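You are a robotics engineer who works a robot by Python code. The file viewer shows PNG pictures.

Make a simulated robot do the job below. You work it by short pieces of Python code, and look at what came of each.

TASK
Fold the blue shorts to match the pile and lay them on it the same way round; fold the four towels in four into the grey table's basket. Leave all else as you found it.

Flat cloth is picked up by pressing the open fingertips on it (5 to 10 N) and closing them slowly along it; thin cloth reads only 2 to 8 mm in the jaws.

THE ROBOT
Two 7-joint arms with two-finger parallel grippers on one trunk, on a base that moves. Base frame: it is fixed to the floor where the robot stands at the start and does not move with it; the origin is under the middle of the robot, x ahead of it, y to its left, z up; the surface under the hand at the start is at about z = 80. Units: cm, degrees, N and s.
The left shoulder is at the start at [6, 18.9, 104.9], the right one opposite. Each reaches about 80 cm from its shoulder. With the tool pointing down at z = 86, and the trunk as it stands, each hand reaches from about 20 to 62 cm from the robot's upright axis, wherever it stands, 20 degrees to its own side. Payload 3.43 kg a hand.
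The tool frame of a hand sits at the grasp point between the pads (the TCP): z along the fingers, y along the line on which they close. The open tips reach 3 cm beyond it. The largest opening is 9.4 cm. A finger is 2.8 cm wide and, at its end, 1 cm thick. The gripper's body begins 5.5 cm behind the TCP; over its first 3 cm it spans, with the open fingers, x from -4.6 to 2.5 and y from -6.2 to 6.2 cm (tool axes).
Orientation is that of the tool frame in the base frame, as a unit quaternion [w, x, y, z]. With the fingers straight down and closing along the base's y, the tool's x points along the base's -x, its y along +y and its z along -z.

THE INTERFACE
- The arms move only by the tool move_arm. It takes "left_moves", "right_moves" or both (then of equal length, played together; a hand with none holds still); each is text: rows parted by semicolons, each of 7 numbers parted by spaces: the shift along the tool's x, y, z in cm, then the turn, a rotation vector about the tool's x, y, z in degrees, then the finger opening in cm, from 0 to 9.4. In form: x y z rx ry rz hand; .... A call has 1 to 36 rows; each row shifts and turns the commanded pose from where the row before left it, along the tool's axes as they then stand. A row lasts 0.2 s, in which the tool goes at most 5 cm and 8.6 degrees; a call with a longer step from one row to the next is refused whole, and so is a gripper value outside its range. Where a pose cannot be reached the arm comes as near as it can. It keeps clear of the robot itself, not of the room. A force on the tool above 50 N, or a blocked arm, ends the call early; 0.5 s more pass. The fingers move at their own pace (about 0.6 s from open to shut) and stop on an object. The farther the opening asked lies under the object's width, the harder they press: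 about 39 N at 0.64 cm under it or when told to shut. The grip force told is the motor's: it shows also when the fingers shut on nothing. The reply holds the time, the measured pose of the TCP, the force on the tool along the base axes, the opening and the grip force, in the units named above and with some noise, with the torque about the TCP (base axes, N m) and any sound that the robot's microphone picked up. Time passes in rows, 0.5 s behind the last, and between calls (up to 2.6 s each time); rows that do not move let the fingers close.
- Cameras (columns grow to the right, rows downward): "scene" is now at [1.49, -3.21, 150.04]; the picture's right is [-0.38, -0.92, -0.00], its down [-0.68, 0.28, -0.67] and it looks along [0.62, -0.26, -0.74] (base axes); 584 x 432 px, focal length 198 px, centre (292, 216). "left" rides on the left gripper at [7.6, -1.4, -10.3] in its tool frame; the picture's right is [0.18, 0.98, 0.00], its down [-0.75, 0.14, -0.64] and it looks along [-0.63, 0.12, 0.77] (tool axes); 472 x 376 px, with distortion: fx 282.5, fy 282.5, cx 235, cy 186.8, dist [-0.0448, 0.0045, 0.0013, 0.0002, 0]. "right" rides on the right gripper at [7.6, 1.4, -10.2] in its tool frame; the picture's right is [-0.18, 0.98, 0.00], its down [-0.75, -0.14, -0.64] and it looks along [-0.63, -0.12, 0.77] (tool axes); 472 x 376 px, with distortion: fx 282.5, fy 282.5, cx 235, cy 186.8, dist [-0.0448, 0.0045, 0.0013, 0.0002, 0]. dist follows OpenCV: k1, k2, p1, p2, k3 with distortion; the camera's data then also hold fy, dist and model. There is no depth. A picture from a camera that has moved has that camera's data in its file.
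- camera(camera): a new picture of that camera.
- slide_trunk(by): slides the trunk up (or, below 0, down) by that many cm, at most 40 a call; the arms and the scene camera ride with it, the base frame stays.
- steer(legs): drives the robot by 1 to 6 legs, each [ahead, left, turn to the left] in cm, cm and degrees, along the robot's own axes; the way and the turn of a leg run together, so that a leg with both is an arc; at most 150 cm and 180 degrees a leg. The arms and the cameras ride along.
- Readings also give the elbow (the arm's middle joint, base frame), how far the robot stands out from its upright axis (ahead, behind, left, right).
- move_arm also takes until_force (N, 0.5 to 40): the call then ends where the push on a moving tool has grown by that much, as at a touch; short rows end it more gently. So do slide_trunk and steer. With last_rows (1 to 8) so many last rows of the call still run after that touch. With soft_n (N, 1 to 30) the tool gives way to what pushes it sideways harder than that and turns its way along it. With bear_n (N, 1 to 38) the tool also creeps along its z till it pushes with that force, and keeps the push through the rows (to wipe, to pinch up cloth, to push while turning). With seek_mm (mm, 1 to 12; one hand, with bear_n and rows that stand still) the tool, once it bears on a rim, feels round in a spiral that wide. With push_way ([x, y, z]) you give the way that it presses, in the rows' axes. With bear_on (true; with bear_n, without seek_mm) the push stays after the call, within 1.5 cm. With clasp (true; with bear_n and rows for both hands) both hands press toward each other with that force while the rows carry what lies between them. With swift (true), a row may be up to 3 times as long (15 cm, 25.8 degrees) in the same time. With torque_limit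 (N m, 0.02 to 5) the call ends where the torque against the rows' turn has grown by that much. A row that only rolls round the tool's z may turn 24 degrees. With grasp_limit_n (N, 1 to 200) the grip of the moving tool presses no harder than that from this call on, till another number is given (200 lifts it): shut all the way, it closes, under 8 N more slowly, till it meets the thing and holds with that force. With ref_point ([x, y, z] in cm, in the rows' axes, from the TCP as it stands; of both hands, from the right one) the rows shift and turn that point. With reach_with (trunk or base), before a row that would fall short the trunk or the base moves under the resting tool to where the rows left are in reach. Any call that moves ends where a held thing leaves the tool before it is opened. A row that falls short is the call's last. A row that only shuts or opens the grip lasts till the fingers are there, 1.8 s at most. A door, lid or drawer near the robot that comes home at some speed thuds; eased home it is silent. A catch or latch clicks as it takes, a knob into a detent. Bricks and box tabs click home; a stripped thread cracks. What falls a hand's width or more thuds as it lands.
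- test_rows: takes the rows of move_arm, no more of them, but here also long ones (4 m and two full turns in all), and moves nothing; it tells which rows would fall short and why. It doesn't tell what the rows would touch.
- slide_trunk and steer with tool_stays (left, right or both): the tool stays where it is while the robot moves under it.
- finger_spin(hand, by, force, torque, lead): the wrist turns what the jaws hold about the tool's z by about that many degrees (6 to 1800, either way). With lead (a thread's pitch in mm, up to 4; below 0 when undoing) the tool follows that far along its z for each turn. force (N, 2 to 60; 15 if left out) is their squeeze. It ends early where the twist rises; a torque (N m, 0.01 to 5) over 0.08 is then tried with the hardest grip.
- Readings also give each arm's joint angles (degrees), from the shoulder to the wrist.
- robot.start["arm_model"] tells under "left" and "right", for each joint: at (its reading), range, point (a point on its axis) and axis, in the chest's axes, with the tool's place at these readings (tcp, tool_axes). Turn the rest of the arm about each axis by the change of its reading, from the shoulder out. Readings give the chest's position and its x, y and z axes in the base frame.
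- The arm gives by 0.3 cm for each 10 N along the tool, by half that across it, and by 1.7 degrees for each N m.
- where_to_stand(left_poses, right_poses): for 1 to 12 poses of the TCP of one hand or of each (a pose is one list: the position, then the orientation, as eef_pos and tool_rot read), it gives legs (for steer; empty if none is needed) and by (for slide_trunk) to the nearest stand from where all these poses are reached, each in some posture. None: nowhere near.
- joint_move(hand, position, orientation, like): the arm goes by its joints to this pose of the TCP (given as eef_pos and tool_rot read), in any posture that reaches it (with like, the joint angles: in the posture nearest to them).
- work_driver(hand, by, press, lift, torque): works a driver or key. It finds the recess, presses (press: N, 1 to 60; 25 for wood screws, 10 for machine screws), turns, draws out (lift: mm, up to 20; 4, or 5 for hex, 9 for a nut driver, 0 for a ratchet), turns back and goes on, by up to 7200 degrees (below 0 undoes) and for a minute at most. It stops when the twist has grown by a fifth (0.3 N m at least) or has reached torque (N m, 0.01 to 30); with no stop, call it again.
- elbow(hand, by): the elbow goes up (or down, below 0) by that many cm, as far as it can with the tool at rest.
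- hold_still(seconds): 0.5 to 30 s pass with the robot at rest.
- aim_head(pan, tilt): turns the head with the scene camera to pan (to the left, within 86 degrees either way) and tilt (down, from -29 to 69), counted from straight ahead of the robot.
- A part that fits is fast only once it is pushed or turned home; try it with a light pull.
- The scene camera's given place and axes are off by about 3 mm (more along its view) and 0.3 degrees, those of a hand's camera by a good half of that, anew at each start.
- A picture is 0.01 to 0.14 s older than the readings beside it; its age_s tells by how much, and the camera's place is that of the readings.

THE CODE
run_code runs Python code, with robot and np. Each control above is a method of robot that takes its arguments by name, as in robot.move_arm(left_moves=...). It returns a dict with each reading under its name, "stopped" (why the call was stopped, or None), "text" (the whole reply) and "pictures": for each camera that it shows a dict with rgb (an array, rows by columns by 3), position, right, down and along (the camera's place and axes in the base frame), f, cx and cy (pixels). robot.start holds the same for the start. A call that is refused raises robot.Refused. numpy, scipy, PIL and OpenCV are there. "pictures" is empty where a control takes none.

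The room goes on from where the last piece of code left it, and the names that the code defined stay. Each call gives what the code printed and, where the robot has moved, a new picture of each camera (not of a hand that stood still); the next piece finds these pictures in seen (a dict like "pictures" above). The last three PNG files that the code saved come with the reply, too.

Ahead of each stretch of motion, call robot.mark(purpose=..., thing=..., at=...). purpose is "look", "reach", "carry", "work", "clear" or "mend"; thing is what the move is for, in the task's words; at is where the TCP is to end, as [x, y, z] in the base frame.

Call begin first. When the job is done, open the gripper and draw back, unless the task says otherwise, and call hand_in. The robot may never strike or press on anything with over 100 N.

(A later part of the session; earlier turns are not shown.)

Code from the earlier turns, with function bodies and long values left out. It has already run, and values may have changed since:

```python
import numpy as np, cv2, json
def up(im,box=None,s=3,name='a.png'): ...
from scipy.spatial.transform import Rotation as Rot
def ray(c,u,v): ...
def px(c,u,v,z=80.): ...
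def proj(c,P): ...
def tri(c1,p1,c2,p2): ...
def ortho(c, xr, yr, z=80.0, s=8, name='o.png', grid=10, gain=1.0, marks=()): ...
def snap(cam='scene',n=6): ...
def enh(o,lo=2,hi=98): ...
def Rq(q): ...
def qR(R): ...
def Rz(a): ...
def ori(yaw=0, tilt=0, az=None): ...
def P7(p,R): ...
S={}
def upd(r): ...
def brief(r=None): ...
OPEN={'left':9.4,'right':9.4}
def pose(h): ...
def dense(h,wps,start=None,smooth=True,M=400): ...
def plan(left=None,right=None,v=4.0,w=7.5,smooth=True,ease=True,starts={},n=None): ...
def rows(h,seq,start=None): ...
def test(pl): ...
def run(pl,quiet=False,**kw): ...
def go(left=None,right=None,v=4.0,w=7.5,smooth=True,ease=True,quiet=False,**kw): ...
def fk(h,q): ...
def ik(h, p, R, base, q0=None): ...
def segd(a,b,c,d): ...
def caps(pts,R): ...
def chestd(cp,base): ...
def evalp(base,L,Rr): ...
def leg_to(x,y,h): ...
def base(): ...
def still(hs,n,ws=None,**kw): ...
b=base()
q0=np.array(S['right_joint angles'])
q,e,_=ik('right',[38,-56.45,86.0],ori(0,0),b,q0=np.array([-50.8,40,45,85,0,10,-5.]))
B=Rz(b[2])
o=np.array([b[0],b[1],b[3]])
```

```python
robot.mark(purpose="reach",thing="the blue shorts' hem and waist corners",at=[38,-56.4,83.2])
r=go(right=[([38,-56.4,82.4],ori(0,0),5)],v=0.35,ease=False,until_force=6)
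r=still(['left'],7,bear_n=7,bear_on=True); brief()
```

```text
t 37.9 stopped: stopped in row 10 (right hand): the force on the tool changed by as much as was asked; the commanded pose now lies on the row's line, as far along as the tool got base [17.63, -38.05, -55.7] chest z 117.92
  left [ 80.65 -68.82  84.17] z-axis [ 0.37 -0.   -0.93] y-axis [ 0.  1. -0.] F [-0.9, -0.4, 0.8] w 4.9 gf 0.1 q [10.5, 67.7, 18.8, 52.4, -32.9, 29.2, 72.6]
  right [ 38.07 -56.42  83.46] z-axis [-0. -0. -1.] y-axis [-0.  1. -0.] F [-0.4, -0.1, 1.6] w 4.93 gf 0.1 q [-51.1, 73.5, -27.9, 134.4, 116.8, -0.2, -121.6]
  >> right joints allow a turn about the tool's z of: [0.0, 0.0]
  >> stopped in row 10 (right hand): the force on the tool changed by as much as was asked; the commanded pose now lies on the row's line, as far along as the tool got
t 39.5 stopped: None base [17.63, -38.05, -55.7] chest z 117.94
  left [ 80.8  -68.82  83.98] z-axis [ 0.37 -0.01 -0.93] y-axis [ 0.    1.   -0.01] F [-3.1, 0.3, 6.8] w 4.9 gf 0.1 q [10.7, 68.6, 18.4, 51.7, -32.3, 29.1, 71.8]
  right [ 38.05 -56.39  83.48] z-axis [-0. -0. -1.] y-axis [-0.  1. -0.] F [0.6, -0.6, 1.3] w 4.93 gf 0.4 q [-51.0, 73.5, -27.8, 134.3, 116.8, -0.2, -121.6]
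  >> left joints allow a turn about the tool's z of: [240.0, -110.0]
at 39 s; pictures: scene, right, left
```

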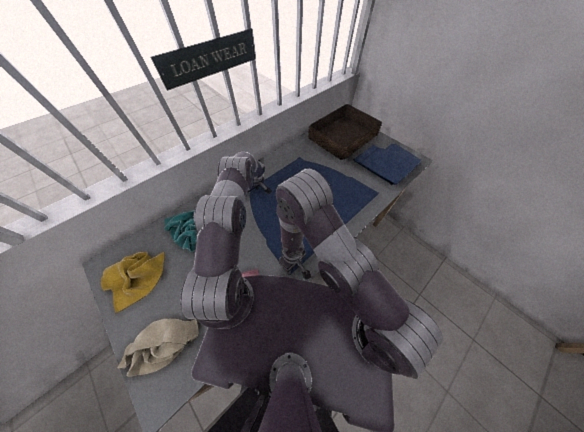

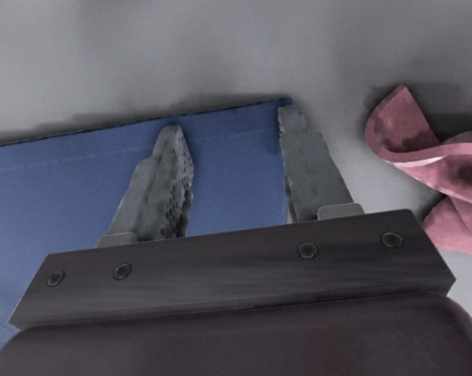

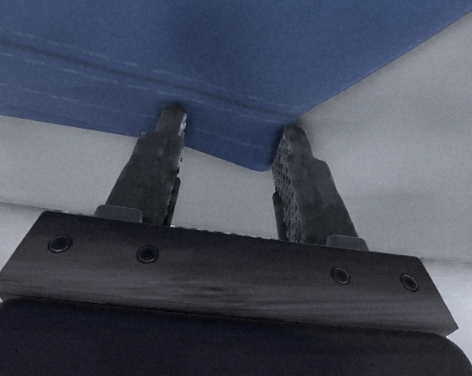

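```python
robot.mark(purpose="reach",thing="pinch the blue shorts' hem and waist corners",at=[38,-58.6,83.2])
def pinch_rows(w0,side,step=0.4,pre=1,dz=0.0):
    # side: +1/-1 shifts the TCP along tool y so that the finger on that side stays; 0 = both fingers move
    out=['0 0 %.3f 0 0 0 %.2f'%(dz,w0)]+['0 0 0 0 0 0 %.2f'%w0]*(pre-1); w=w0
    while w-step>=1.25:
        w-=step; out.append('0 %.3f 0 0 0 0 %.2f'%(side*step/2,w))
    out.append('0 %.3f 0 0 0 0 0'%(side*max(0,w-0.6)/2)); out+=['0 0 0 0 0 0 0']*2
    return '; '.join(out)
upd(robot.move_arm(right_moves=pinch_rows(5,-1,pre=2,dz=0.22))); OPEN['right']=0; brief()
upd(robot.move_arm(left_moves=pinch_rows(5,-1),bear_n=7)); OPEN['left']=0; brief()
b=base(); q0=np.array(S['right_joint angles']); B=Rz(b[2])
for d in (0,15):
    q=q0.copy(); q[5]+=d; print((B@fk('right',q)[1])[:,2].round(2))
```

```text
t 42.3 stopped: None base [17.63, -38.05, -55.7] chest z 117.94
  left [ 80.81 -68.82  83.98] z-axis [ 0.37 -0.01 -0.93] y-axis [ 0.    1.   -0.01] F [-3.3, -0.2, 6.7] w 4.9 gf 0.0 q [10.7, 68.7, 18.3, 51.6, -32.3, 29.2, 71.8]
  right [ 37.96 -58.49  83.48] z-axis [-0. -0. -1.] y-axis [ 0.01  1.   -0.  ] F [1.2, 1.7, 5.4] w 0.53 gf 9.2 q [-47.3, 67.8, -16.2, 128.5, 114.6, -0.1, -122.8]
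  >> right joints allow a turn about the tool's z of: [340.0, -320.0]
t 45.1 stopped: None base [17.63, -38.05, -55.6] chest z 117.93
  left [ 80.89 -70.86  84.01] z-axis [ 0.37  0.   -0.93] y-axis [-0.  1.  0.] F [-2.1, 1.7, 5.8] w 0.62 gf 11.0 q [9.1, 73.7, 14.1, 46.6, -29.0, 34.0, 69.4]
  right [ 37.98 -58.5   83.48] z-axis [-0. -0. -1.] y-axis [ 0.01  1.   -0.  ] F [1.2, 1.2, 5.2] w 0.53 gf 9.2 q [-47.3, 67.8, -16.2, 128.5, 114.6, -0.2, -122.9]
  >> left joints allow a turn about the tool's z of: [240.0, -110.0]
[-0. -0. -1.]
[ 0.14  0.21 -0.97]
at 45 s; pictures: scene, right, left
```

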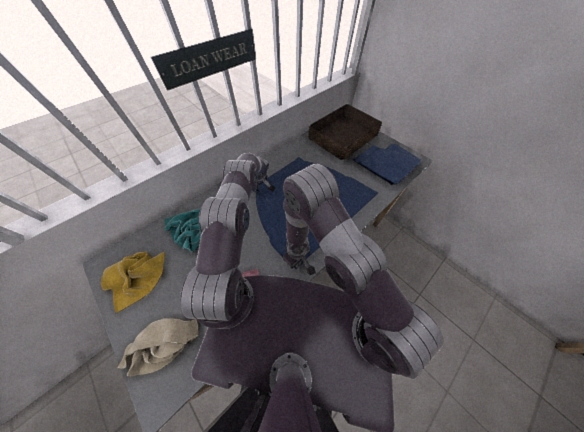

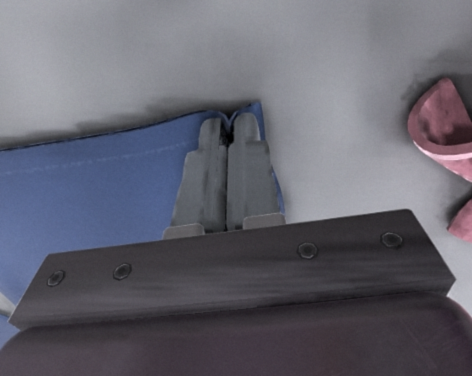

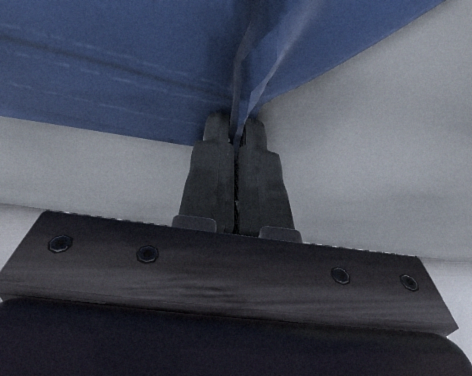

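```python
robot.mark(purpose="work",thing="fold the blue shorts lengthwise",at=[80.7,-73.3,90.3])
pl=plan(left=[([80.85,-71.4,87],ori(0,22)),([80.7,-73.3,90.3],ori(0,23))],right=[([37.8,-61,90],ori(0,8,65)),([37.5,-71,98],ori(0,15,90))],v=2.5,w=3.5)
print(test(pl)); run(pl)
```

```text
every row is in reach
t 47.8 stopped: None base [17.63, -38.05, -55.7] chest z 118.01
  left [ 80.59 -73.45  90.04] z-axis [ 0.39 -0.01 -0.92] y-axis [ 0.01  1.   -0.  ] F [-1.7, -0.5, -0.1] w 0.62 gf 10.5 q [6.8, 67.3, 13.0, 48.8, -28.2, 38.4, 69.0]
  right [ 37.58 -71.18  97.81] z-axis [ 0.    0.26 -0.97] y-axis [-0.    0.97  0.26] F [0.2, 0.4, 0.0] w 0.25 gf 38.9 q [-20.2, 49.6, -18.1, 120.7, 20.1, 38.3, -52.8]
  >> left joints allow a turn about the tool's z of: [240.0, -100.0]
  >> right joints allow a turn about the tool's z of: [220.0, -120.0]
at 48 s; pictures: scene, right, left
```

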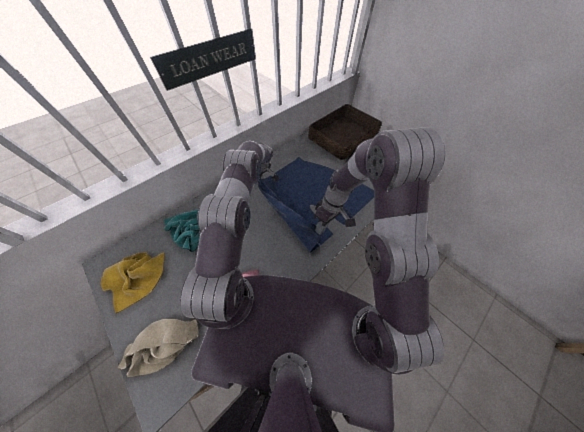

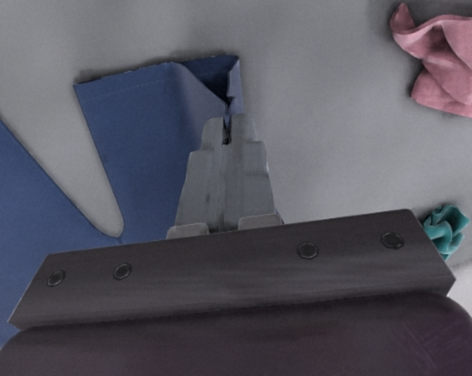

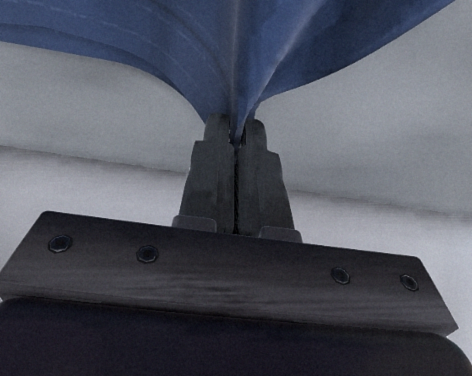

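```python
robot.mark(purpose="work",thing="fold the blue shorts lengthwise",at=[80.5,-97.3,90])
b=S['robot x, y, heading']
upd(robot.steer(legs=[leg_to(b[0]-0.1,b[1]-23.5,b[2])])); brief()
c=snap('scene',6); ortho(c,(25,95),(-125,-55),z=80.5,s=12,name='o.png',grid=5,gain=1.5)
```

```text
t 50.1 stopped: None base [18.13, -61.34, -55.4] chest z 118.01
  left [ 80.8  -96.32  90.07] z-axis [ 0.39 -0.   -0.92] y-axis [ 0.  1. -0.] F [-2.0, -0.3, -0.2] w 0.62 gf 10.7 q [6.8, 67.3, 13.0, 48.8, -28.2, 38.4, 69.0]
  right [ 37.76 -94.27  97.86] z-axis [ 0.    0.26 -0.97] y-axis [-0.01  0.97  0.26] F [0.1, 0.5, -0.1] w 0.25 gf 38.9 q [-20.2, 49.5, -18.1, 120.8, 20.1, 38.3, -52.8]
at 50 s; pictures: scene, right, left, o.png
```

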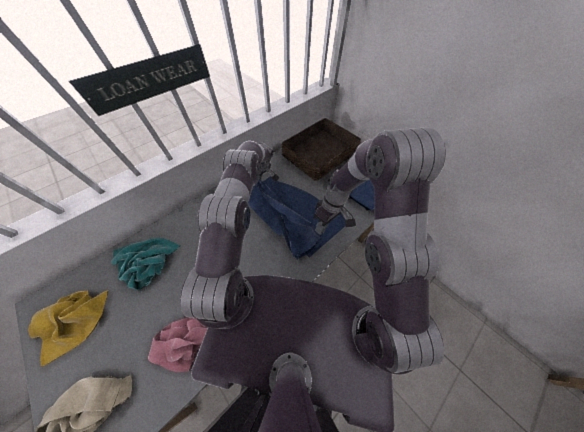

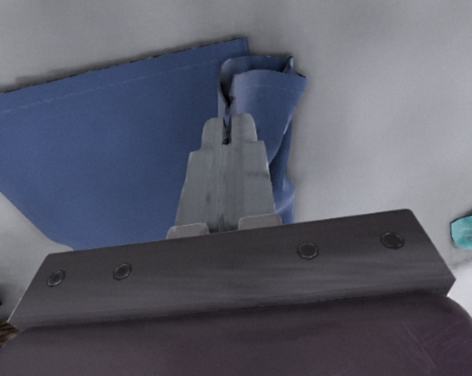

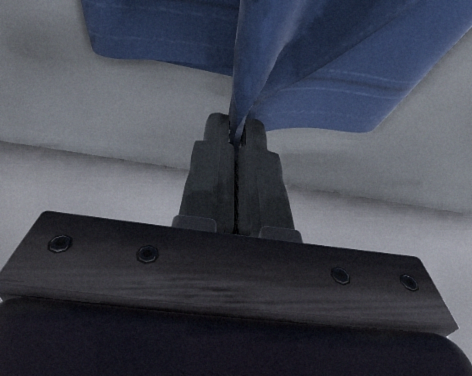

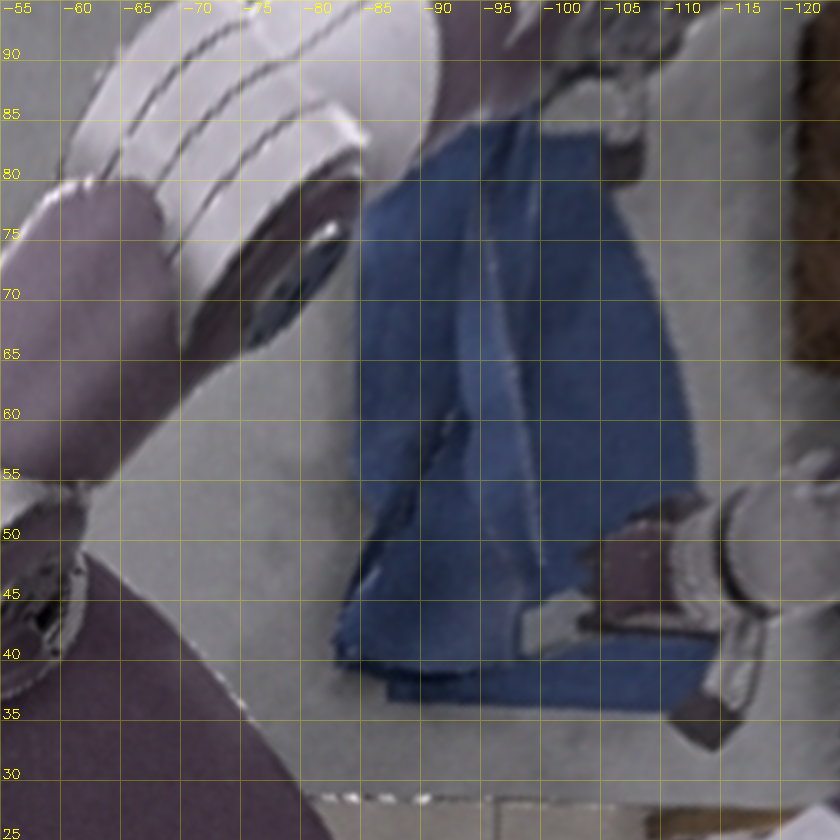

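```python
cl=snap('left',4); cr=snap('right',4)
print('waist corner',px(cl,95,54,80.5),'hem inner',px(cr,246,38,80.5),px(cr,5,93,80.5))
up(cl['rgb'],(60,0,472,200),3,'a.png'); up(cr['rgb'],(100,0,400,240),4,'b.png')
```

```text
waist corner [  84.1941826  -106.18399854   80.5       ] hem inner [ 36.12127678 -88.07549868  80.5       ] [  35.20134446 -109.65628366   80.5       ]
at 50 s; pictures: a.png, b.png
```

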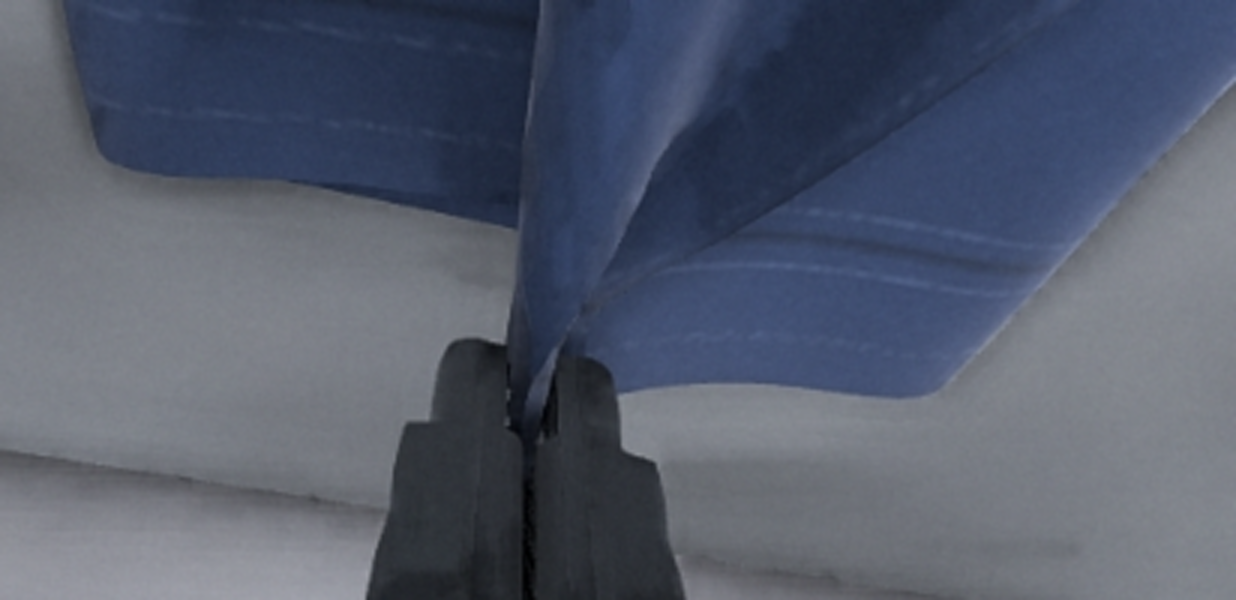

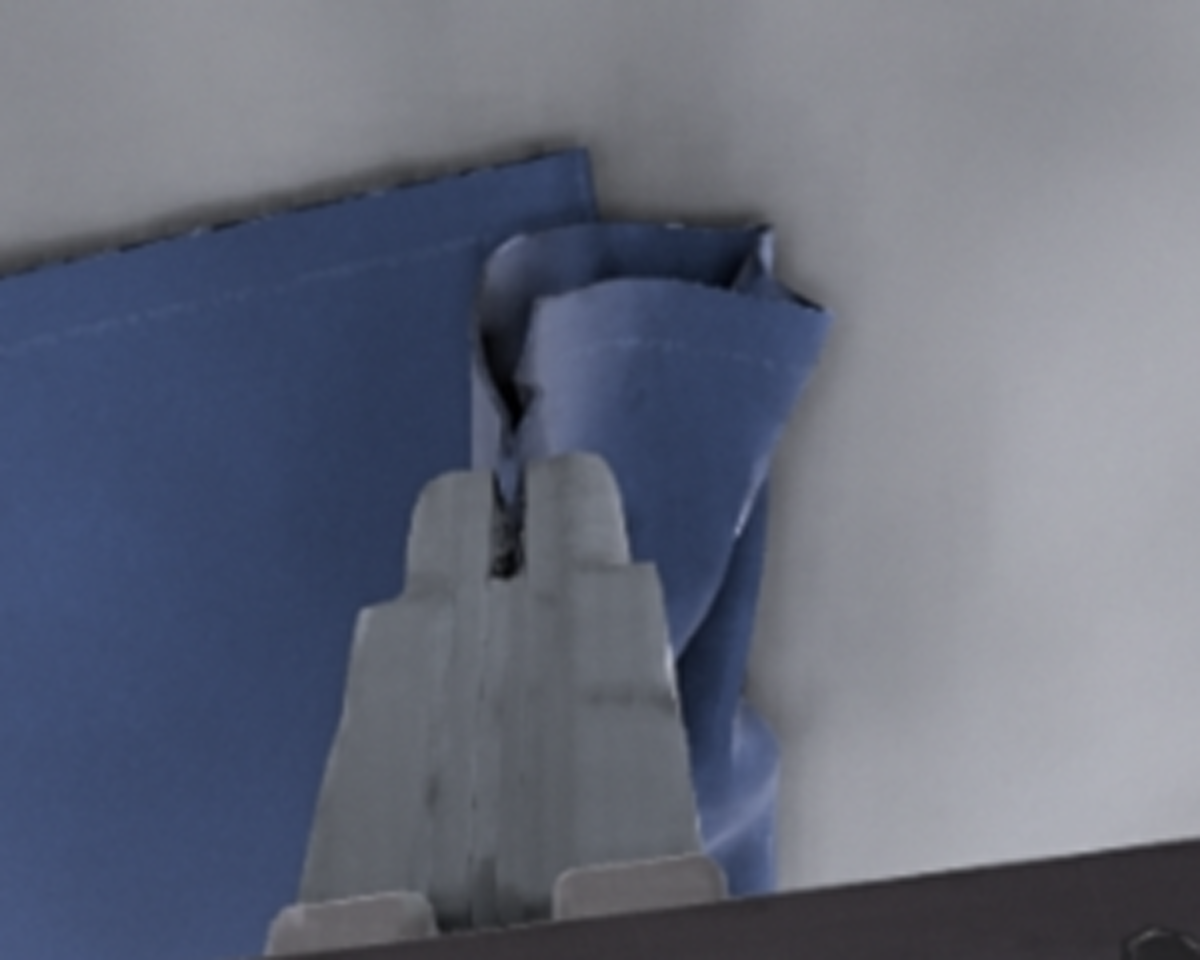

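```python
robot.mark(purpose="work",thing="fold the blue shorts lengthwise",at=[80.3,-101.3,85])
RL=Rot.from_euler('x',12,degrees=True).as_matrix()@ori(0,27)
pl=plan(left=[([80.5,-99,88.3],Rot.from_euler('x',6,degrees=True).as_matrix()@ori(0,25)),([80.1,-101.3,85.2],RL)],right=[([37.3,-107,92],ori(0,22,90)),([36.9,-114,85.0],ori(0,28,90))],v=3,w=4)
t=test(pl); print(t)
if t.startswith('every'):
    run(pl)
    c=snap('scene',6); ortho(c,(25,95),(-125,-55),z=81,s=12,name='o.png',grid=5,gain=1.5)
```

```text
left hand would fall short: row 7, 8, 9, 10 (row 7: joint 6 at its end (1 is at the shoulder); short by 0.7 cm and 1.0 degrees; no clear posture reaches the last pose from here; it does with the base 10.0 cm ahead and 0.0 to the left; it does with the tool turned by [-27.0, 3.0, -13.0] degrees about the base axes; with reach_with the robot looks for a place from which the rows are in reach)
right hand would fall short: row 6, 7, 8, 9, 10 (row 6: joint 6 at its end (1 is at the shoulder); short by 1.5 cm and 1.0 degrees; the last pose is in reach with the trunk moved by -20.0 cm; with reach_with the robot looks for a place from which the rows are in reach)
at 50 s; pictures: scene
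```

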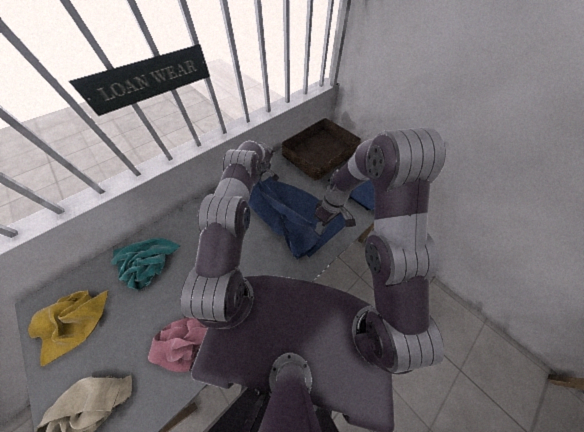

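```python
for y0 in (-61.3,-70,-76,-80):
  for h in (-55.4,-45):
    b=[18.1,y0,h,118]
    print(y0,h,[tuple(float(v) for v in evalp(b,*k)) for k in ((pose('left'),pose('right')),(([80.1,-101.3,85.2],RL),([36.9,-114,85.0],ori(0,25,90))),(([80.1,-101.3,85.2],ori(0,25)),([36.9,-113,85.0],ori(0,5,90))))])
```

```text
-61.3 -55.4 [(0.0, 0.0, 16.7, 18.7), (2.3, 3.0, 22.8, 18.7), (0.0, 0.0, 22.7, 18.4)]
-61.3 -45 [(0.0, 0.0, 16.0, 16.8), (4.7, 1.5, 22.1, 17.6), (2.5, 0.0, 22.3, 17.3)]
-70 -55.4 [(0.0, 0.0, 15.0, 11.5), (0.0, 0.0, 22.6, 19.2), (0.0, 0.0, 21.6, 18.8)]
-70 -45 [(0.0, 0.0, 15.1, 10.7), (0.0, 0.0, 22.5, 18.7), (0.0, 0.0, 22.5, 19.5)]
-76 -55.4 [(0.0, 0.0, 10.9, 6.6), (0.0, 0.0, 22.4, 18.2), (0.0, 0.0, 20.3, 17.0)]
-76 -45 [(0.0, 0.0, 13.8, 6.4), (0.0, 0.0, 22.7, 19.3), (0.0, 0.0, 21.7, 17.7)]
-80 -55.4 [(0.0, 0.0, 6.9, 3.3), (0.0, 0.0, 21.9, 16.9), (0.0, 0.0, 19.0, 15.7)]
-80 -45 [(0.0, 0.0, 10.3, 3.6), (0.0, 0.0, 22.7, 18.2), (0.0, 0.0, 20.6, 14.9)]
at 50 s; pictures: none, as the robot has not moved
```

```python
b=S['robot x, y, heading']
upd(robot.steer(legs=[leg_to(b[0]-0.3,b[1]-10.5,b[2])],tool_stays='left')); brief()
pl=plan(left=[([80.5,-99,88.3],Rot.from_euler('x',6,degrees=True).as_matrix()@ori(0,25)),([80.1,-101.3,85.2],RL)],right=[([37.2,-110.5,91.5],ori(0,21,90)),([36.9,-114,85.0],ori(0,25,90))],v=3,w=4)
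t=test(pl); print(t)
if t.startswith('every'):
    run(pl)
    c=snap('scene',6); ortho(c,(25,95),(-125,-55),z=81,s=12,name='o.png',grid=5,gain=1.5)
```

```text
t 52.8 stopped: None base [17.34, -71.84, -55.1] chest z 117.98
  left [ 80.93 -96.25  90.01] z-axis [ 0.39 -0.   -0.92] y-axis [-0.  1. -0.] F [-2.2, -0.9, 0.0] w 0.62 gf 10.3 q [15.6, 48.6, 27.9, 67.3, -40.2, 22.7, 75.5]
  right [  37.63 -104.8    97.82] z-axis [ 0.    0.26 -0.97] y-axis [-0.01  0.97  0.26] F [1.1, 0.5, -0.4] w 0.25 gf 39.2 q [-20.2, 49.6, -18.1, 120.7, 20.2, 38.3, -52.8]
every row is in reach
t 55.1 stopped: None base [17.34, -71.82, -55.1] chest z 118.86
  left [  80.05 -101.27   85.29] z-axis [ 0.46  0.18 -0.87] y-axis [-0.    0.98  0.2 ] F [-1.8, -0.7, 0.9] w 0.62 gf 10.2 q [6.5, 69.7, 20.2, 47.6, -44.9, 41.1, 80.2]
  right [  36.89 -113.91   84.95] z-axis [ 0.    0.42 -0.91] y-axis [0.   0.91 0.42] F [1.1, 1.1, 0.4] w 0.25 gf 38.6 q [-7.1, 78.4, -15.2, 89.4, 22.2, 48.4, -66.2]
  >> left joints allow a turn about the tool's z of: [250.0, -100.0]
  >> right joints allow a turn about the tool's z of: [230.0, -100.0]
at 55 s; pictures: scene, right, left, o.png
```

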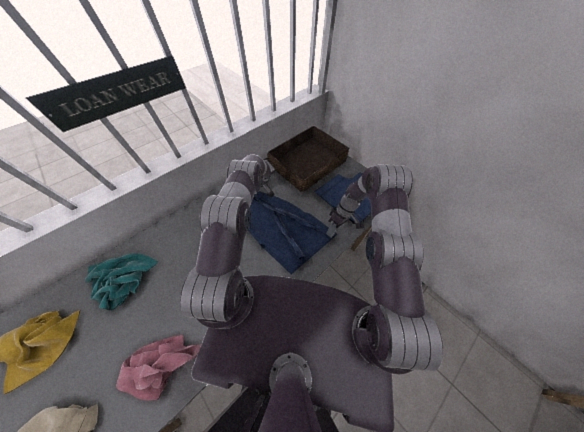

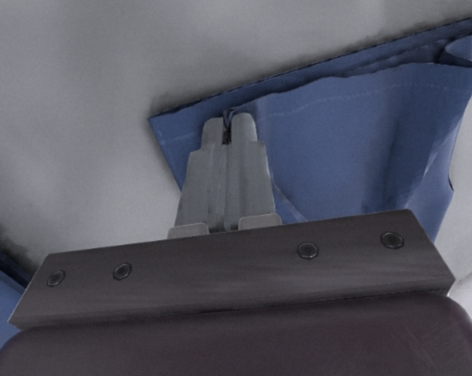

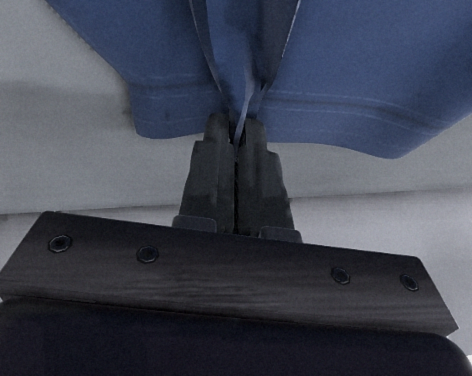

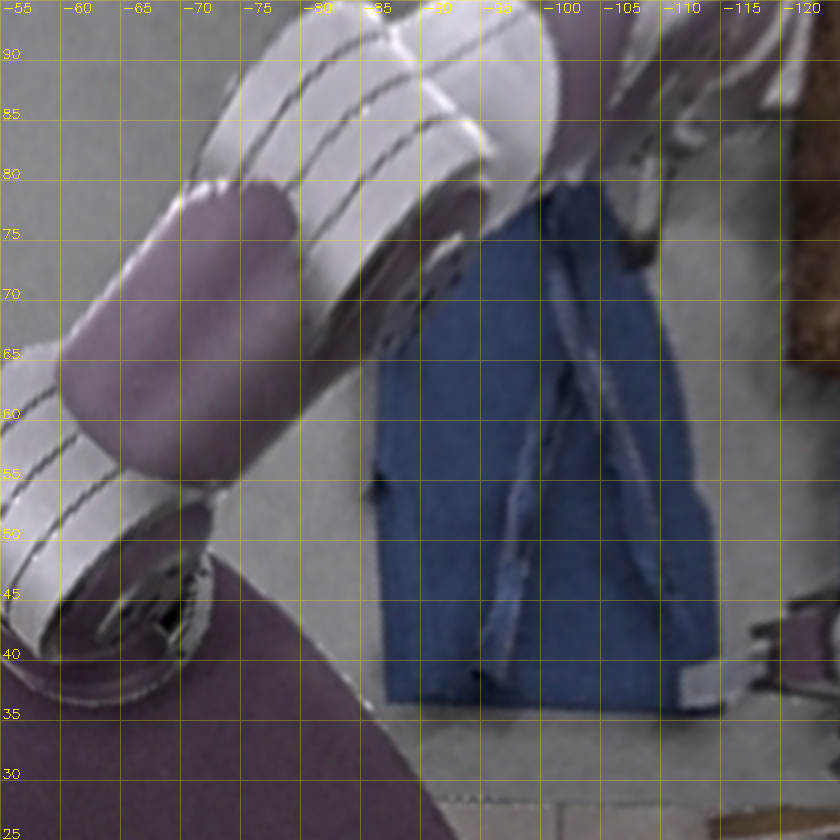

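```python
c=snap('scene',20); cl=snap('left',4); cr=snap('right',4)
up(enh(c['rgb'][175:285,235:355],1,90),None,9,'a.png'); up(enh(cr['rgb'][0:240,120:472]),None,4,'b.png'); up(enh(cl['rgb'][0:220,60:472]),None,3,'c.png')
```

```text
at 55 s; pictures: a.png, b.png, c.png
```

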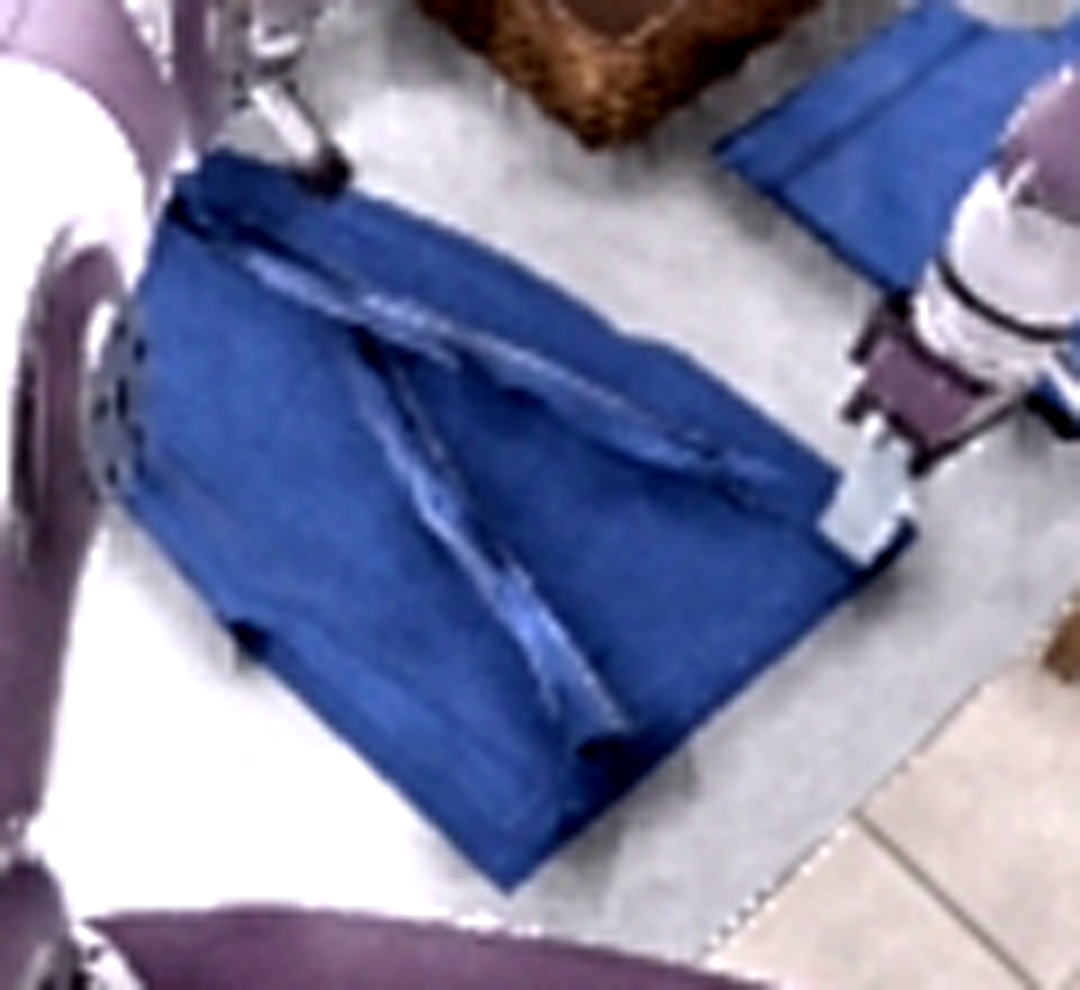

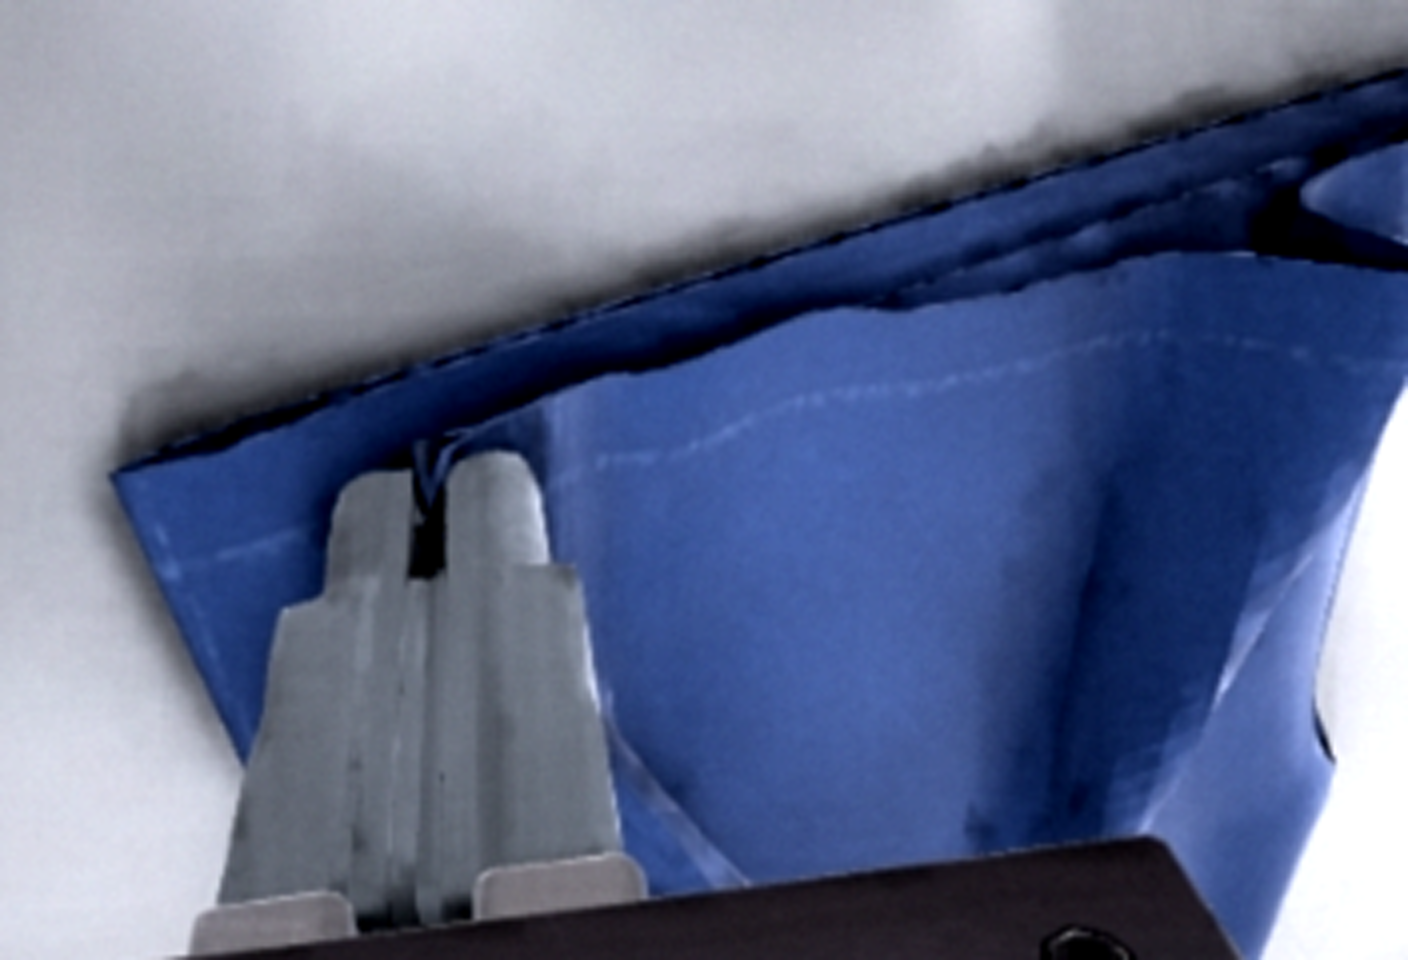

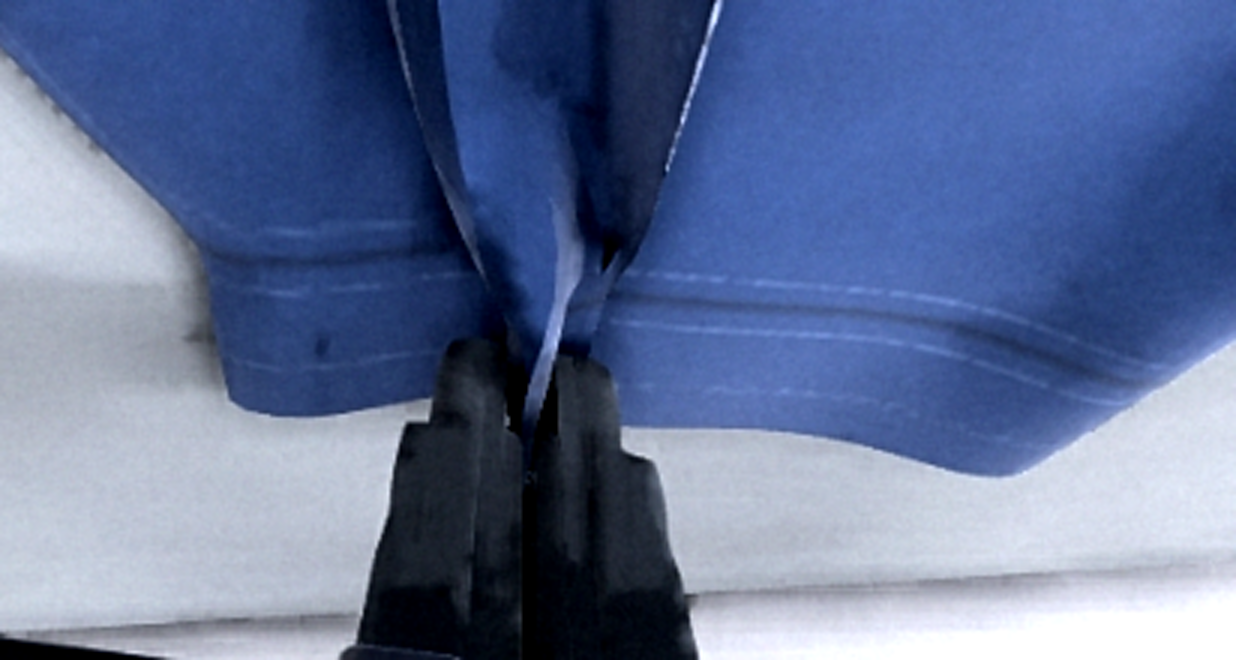

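```python
go(left=[([80.1,-102.6,85.0],RL)],right=[([36.4,-117.2,84.7],ori(0,27,90))],v=1.2,w=3)
c=snap('scene',12); ortho(c,(25,95),(-125,-55),z=81,s=12,name='o.png',grid=5,gain=1.6)
```

```text
t 56.4 stopped: None base [17.34, -71.82, -55.1] chest z 118.86
  left [  80.11 -102.65   84.96] z-axis [ 0.45  0.18 -0.87] y-axis [-0.    0.98  0.2 ] F [-3.8, -0.7, 1.3] w 0.62 gf 11.1 q [5.6, 73.8, 17.0, 43.9, -42.4, 43.6, 77.9]
  right [  36.43 -116.47   84.77] z-axis [ 0.    0.44 -0.9 ] y-axis [0.   0.9  0.44] F [3.3, 2.1, 0.4] w 0.25 gf 39.0 q [-4.3, 81.7, -16.1, 82.8, 20.3, 53.9, -66.2]
  >> right hand out of reach, approached as far as the arm can: row 4 (row 4: joint 3, 6 at its end (1 is at the shoulder); short by 0.7 cm and 1.0 degrees)
  >> left joints allow a turn about the tool's z of: [250.0, -100.0]
  >> right joints allow a turn about the tool's z of: [230.0, -100.0]
at 56 s; pictures: scene, right, left, o.png
```

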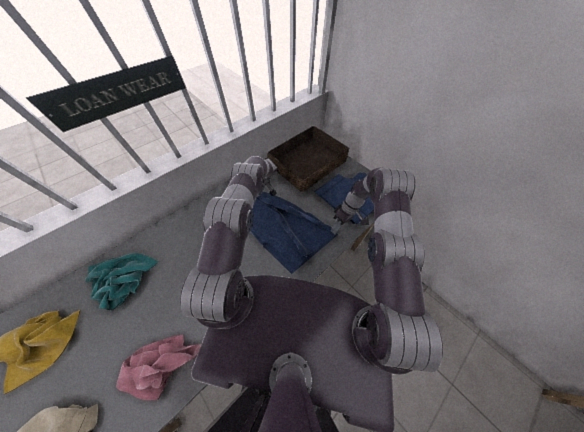

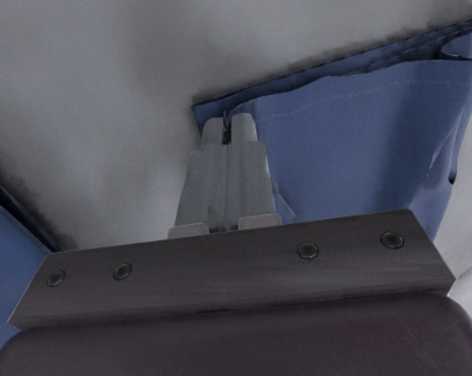

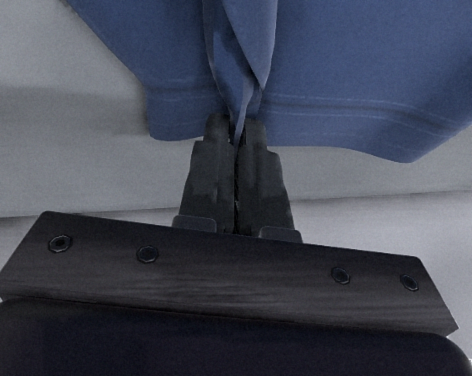

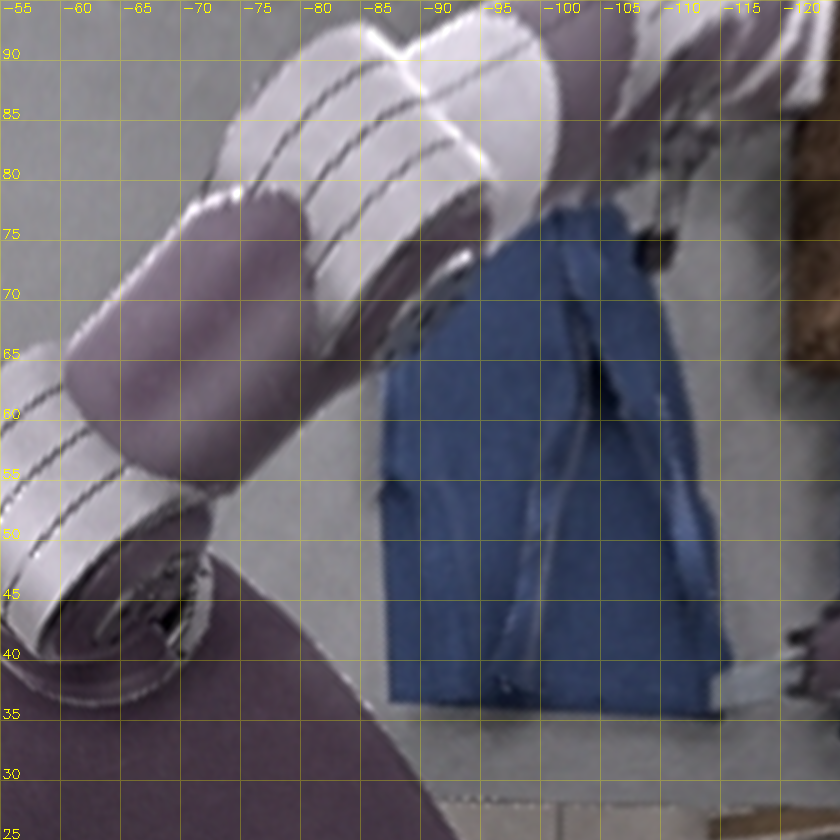

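```python
robot.mark(purpose="clear",thing="the blue shorts' waist corner",at=[72,-97,98])
p,R=pose('left')
pl=plan(left=[(p+[0,-0.2,0.1],R,3.2),(p+[0,-0.6,0.5],R,3.2),(p+[-1.5,-0.5,5],ori(0,25),3.2),([72,-96,98],ori(0,12),3.2)],v=3.5,w=5)
pl['left']=[(p,R,1.6),(p,R,3.2),(p,R,3.2)]+[(a,b,3.2) for a,b,_ in pl['left']]
print(test(pl)); run(pl)
c=snap('scene',12); ortho(c,(25,95),(-125,-55),z=81,s=12,name='o.png',grid=5,gain=1.6)
```

```text
every row is in reach
t 68.7 stopped: None base [17.34, -71.82, -55.1] chest z 118.86
  left [ 72.12 -95.96  97.95] z-axis [ 0.21  0.   -0.98] y-axis [0.01 1.   0.  ] F [-0.1, -0.3, 0.7] w 3.22 gf 0.1 q [11.4, 32.1, 27.2, 83.2, -17.6, 29.9, 58.3]
  right [  36.41 -116.49   84.74] z-axis [ 0.    0.44 -0.9 ] y-axis [0.   0.9  0.44] F [0.3, 0.9, 0.2] w 0.25 gf 39.7 q [-4.4, 81.9, -16.1, 82.5, 20.0, 54.0, -65.9]
  >> left joints allow a turn about the tool's z of: [230.0, -110.0]
at 69 s; pictures: scene, left, o.png
```

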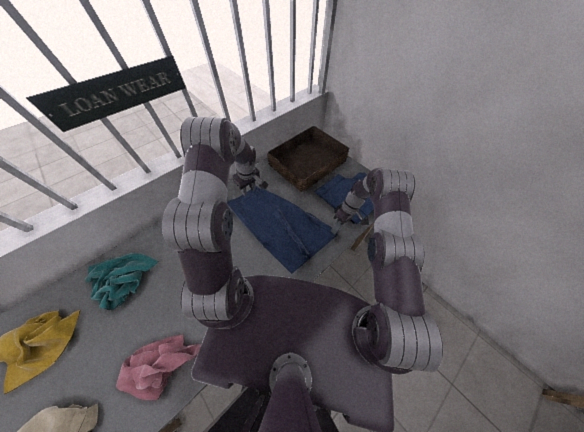

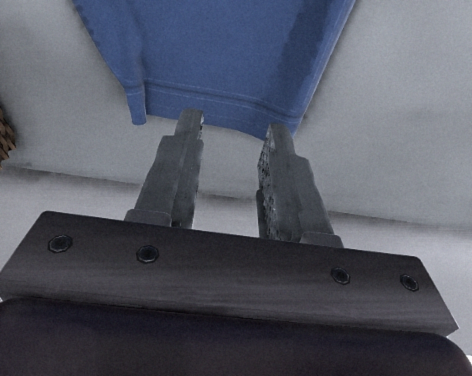

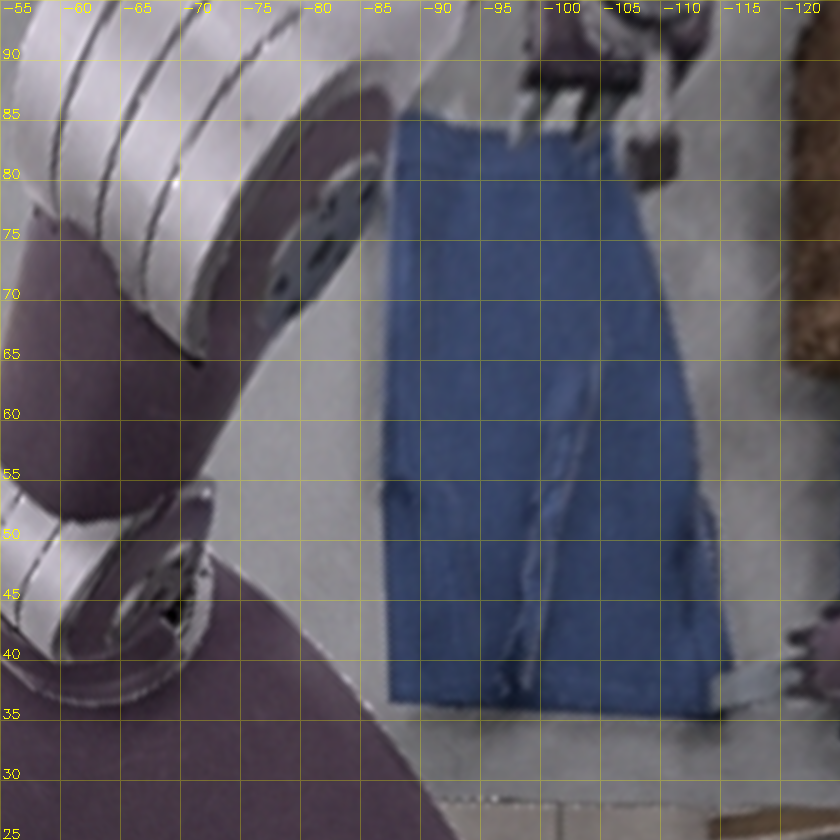

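```python
robot.mark(purpose="reach",thing="the blue shorts' upper inseam corner",at=[40,-94,91])
pl=plan(left=[([40.5,-94,92],ori(0,12),4)],v=4.5)
print(test(pl)); run(pl)
cl=snap('left',6)
up(enh(cl['rgb'][0:260]),None,3,'a.png')
ortho(cl,(30,62),(-112,-78),z=81.2,s=26,name='o.png',grid=2,gain=1.5)
```

```text
every row is in reach
t 71.0 stopped: None base [17.34, -71.82, -55.1] chest z 119.56
  left [ 40.37 -94.17  92.17] z-axis [ 0.21  0.   -0.98] y-axis [-0.  1.  0.] F [0.0, -0.4, 0.3] w 3.84 gf 0.1 q [-35.7, 5.9, 64.2, 94.8, -38.3, 19.5, 127.8]
  right [  36.37 -116.49   84.75] z-axis [ 0.    0.44 -0.9 ] y-axis [-0.    0.9   0.44] F [0.4, 0.7, 0.4] w 0.25 gf 39.0 q [-4.4, 83.1, -16.1, 81.4, 20.1, 53.9, -66.0]
  >> left joints allow a turn about the tool's z of: [360.0, -60.0]
at 71 s; pictures: scene, left, a.png, o.png
```

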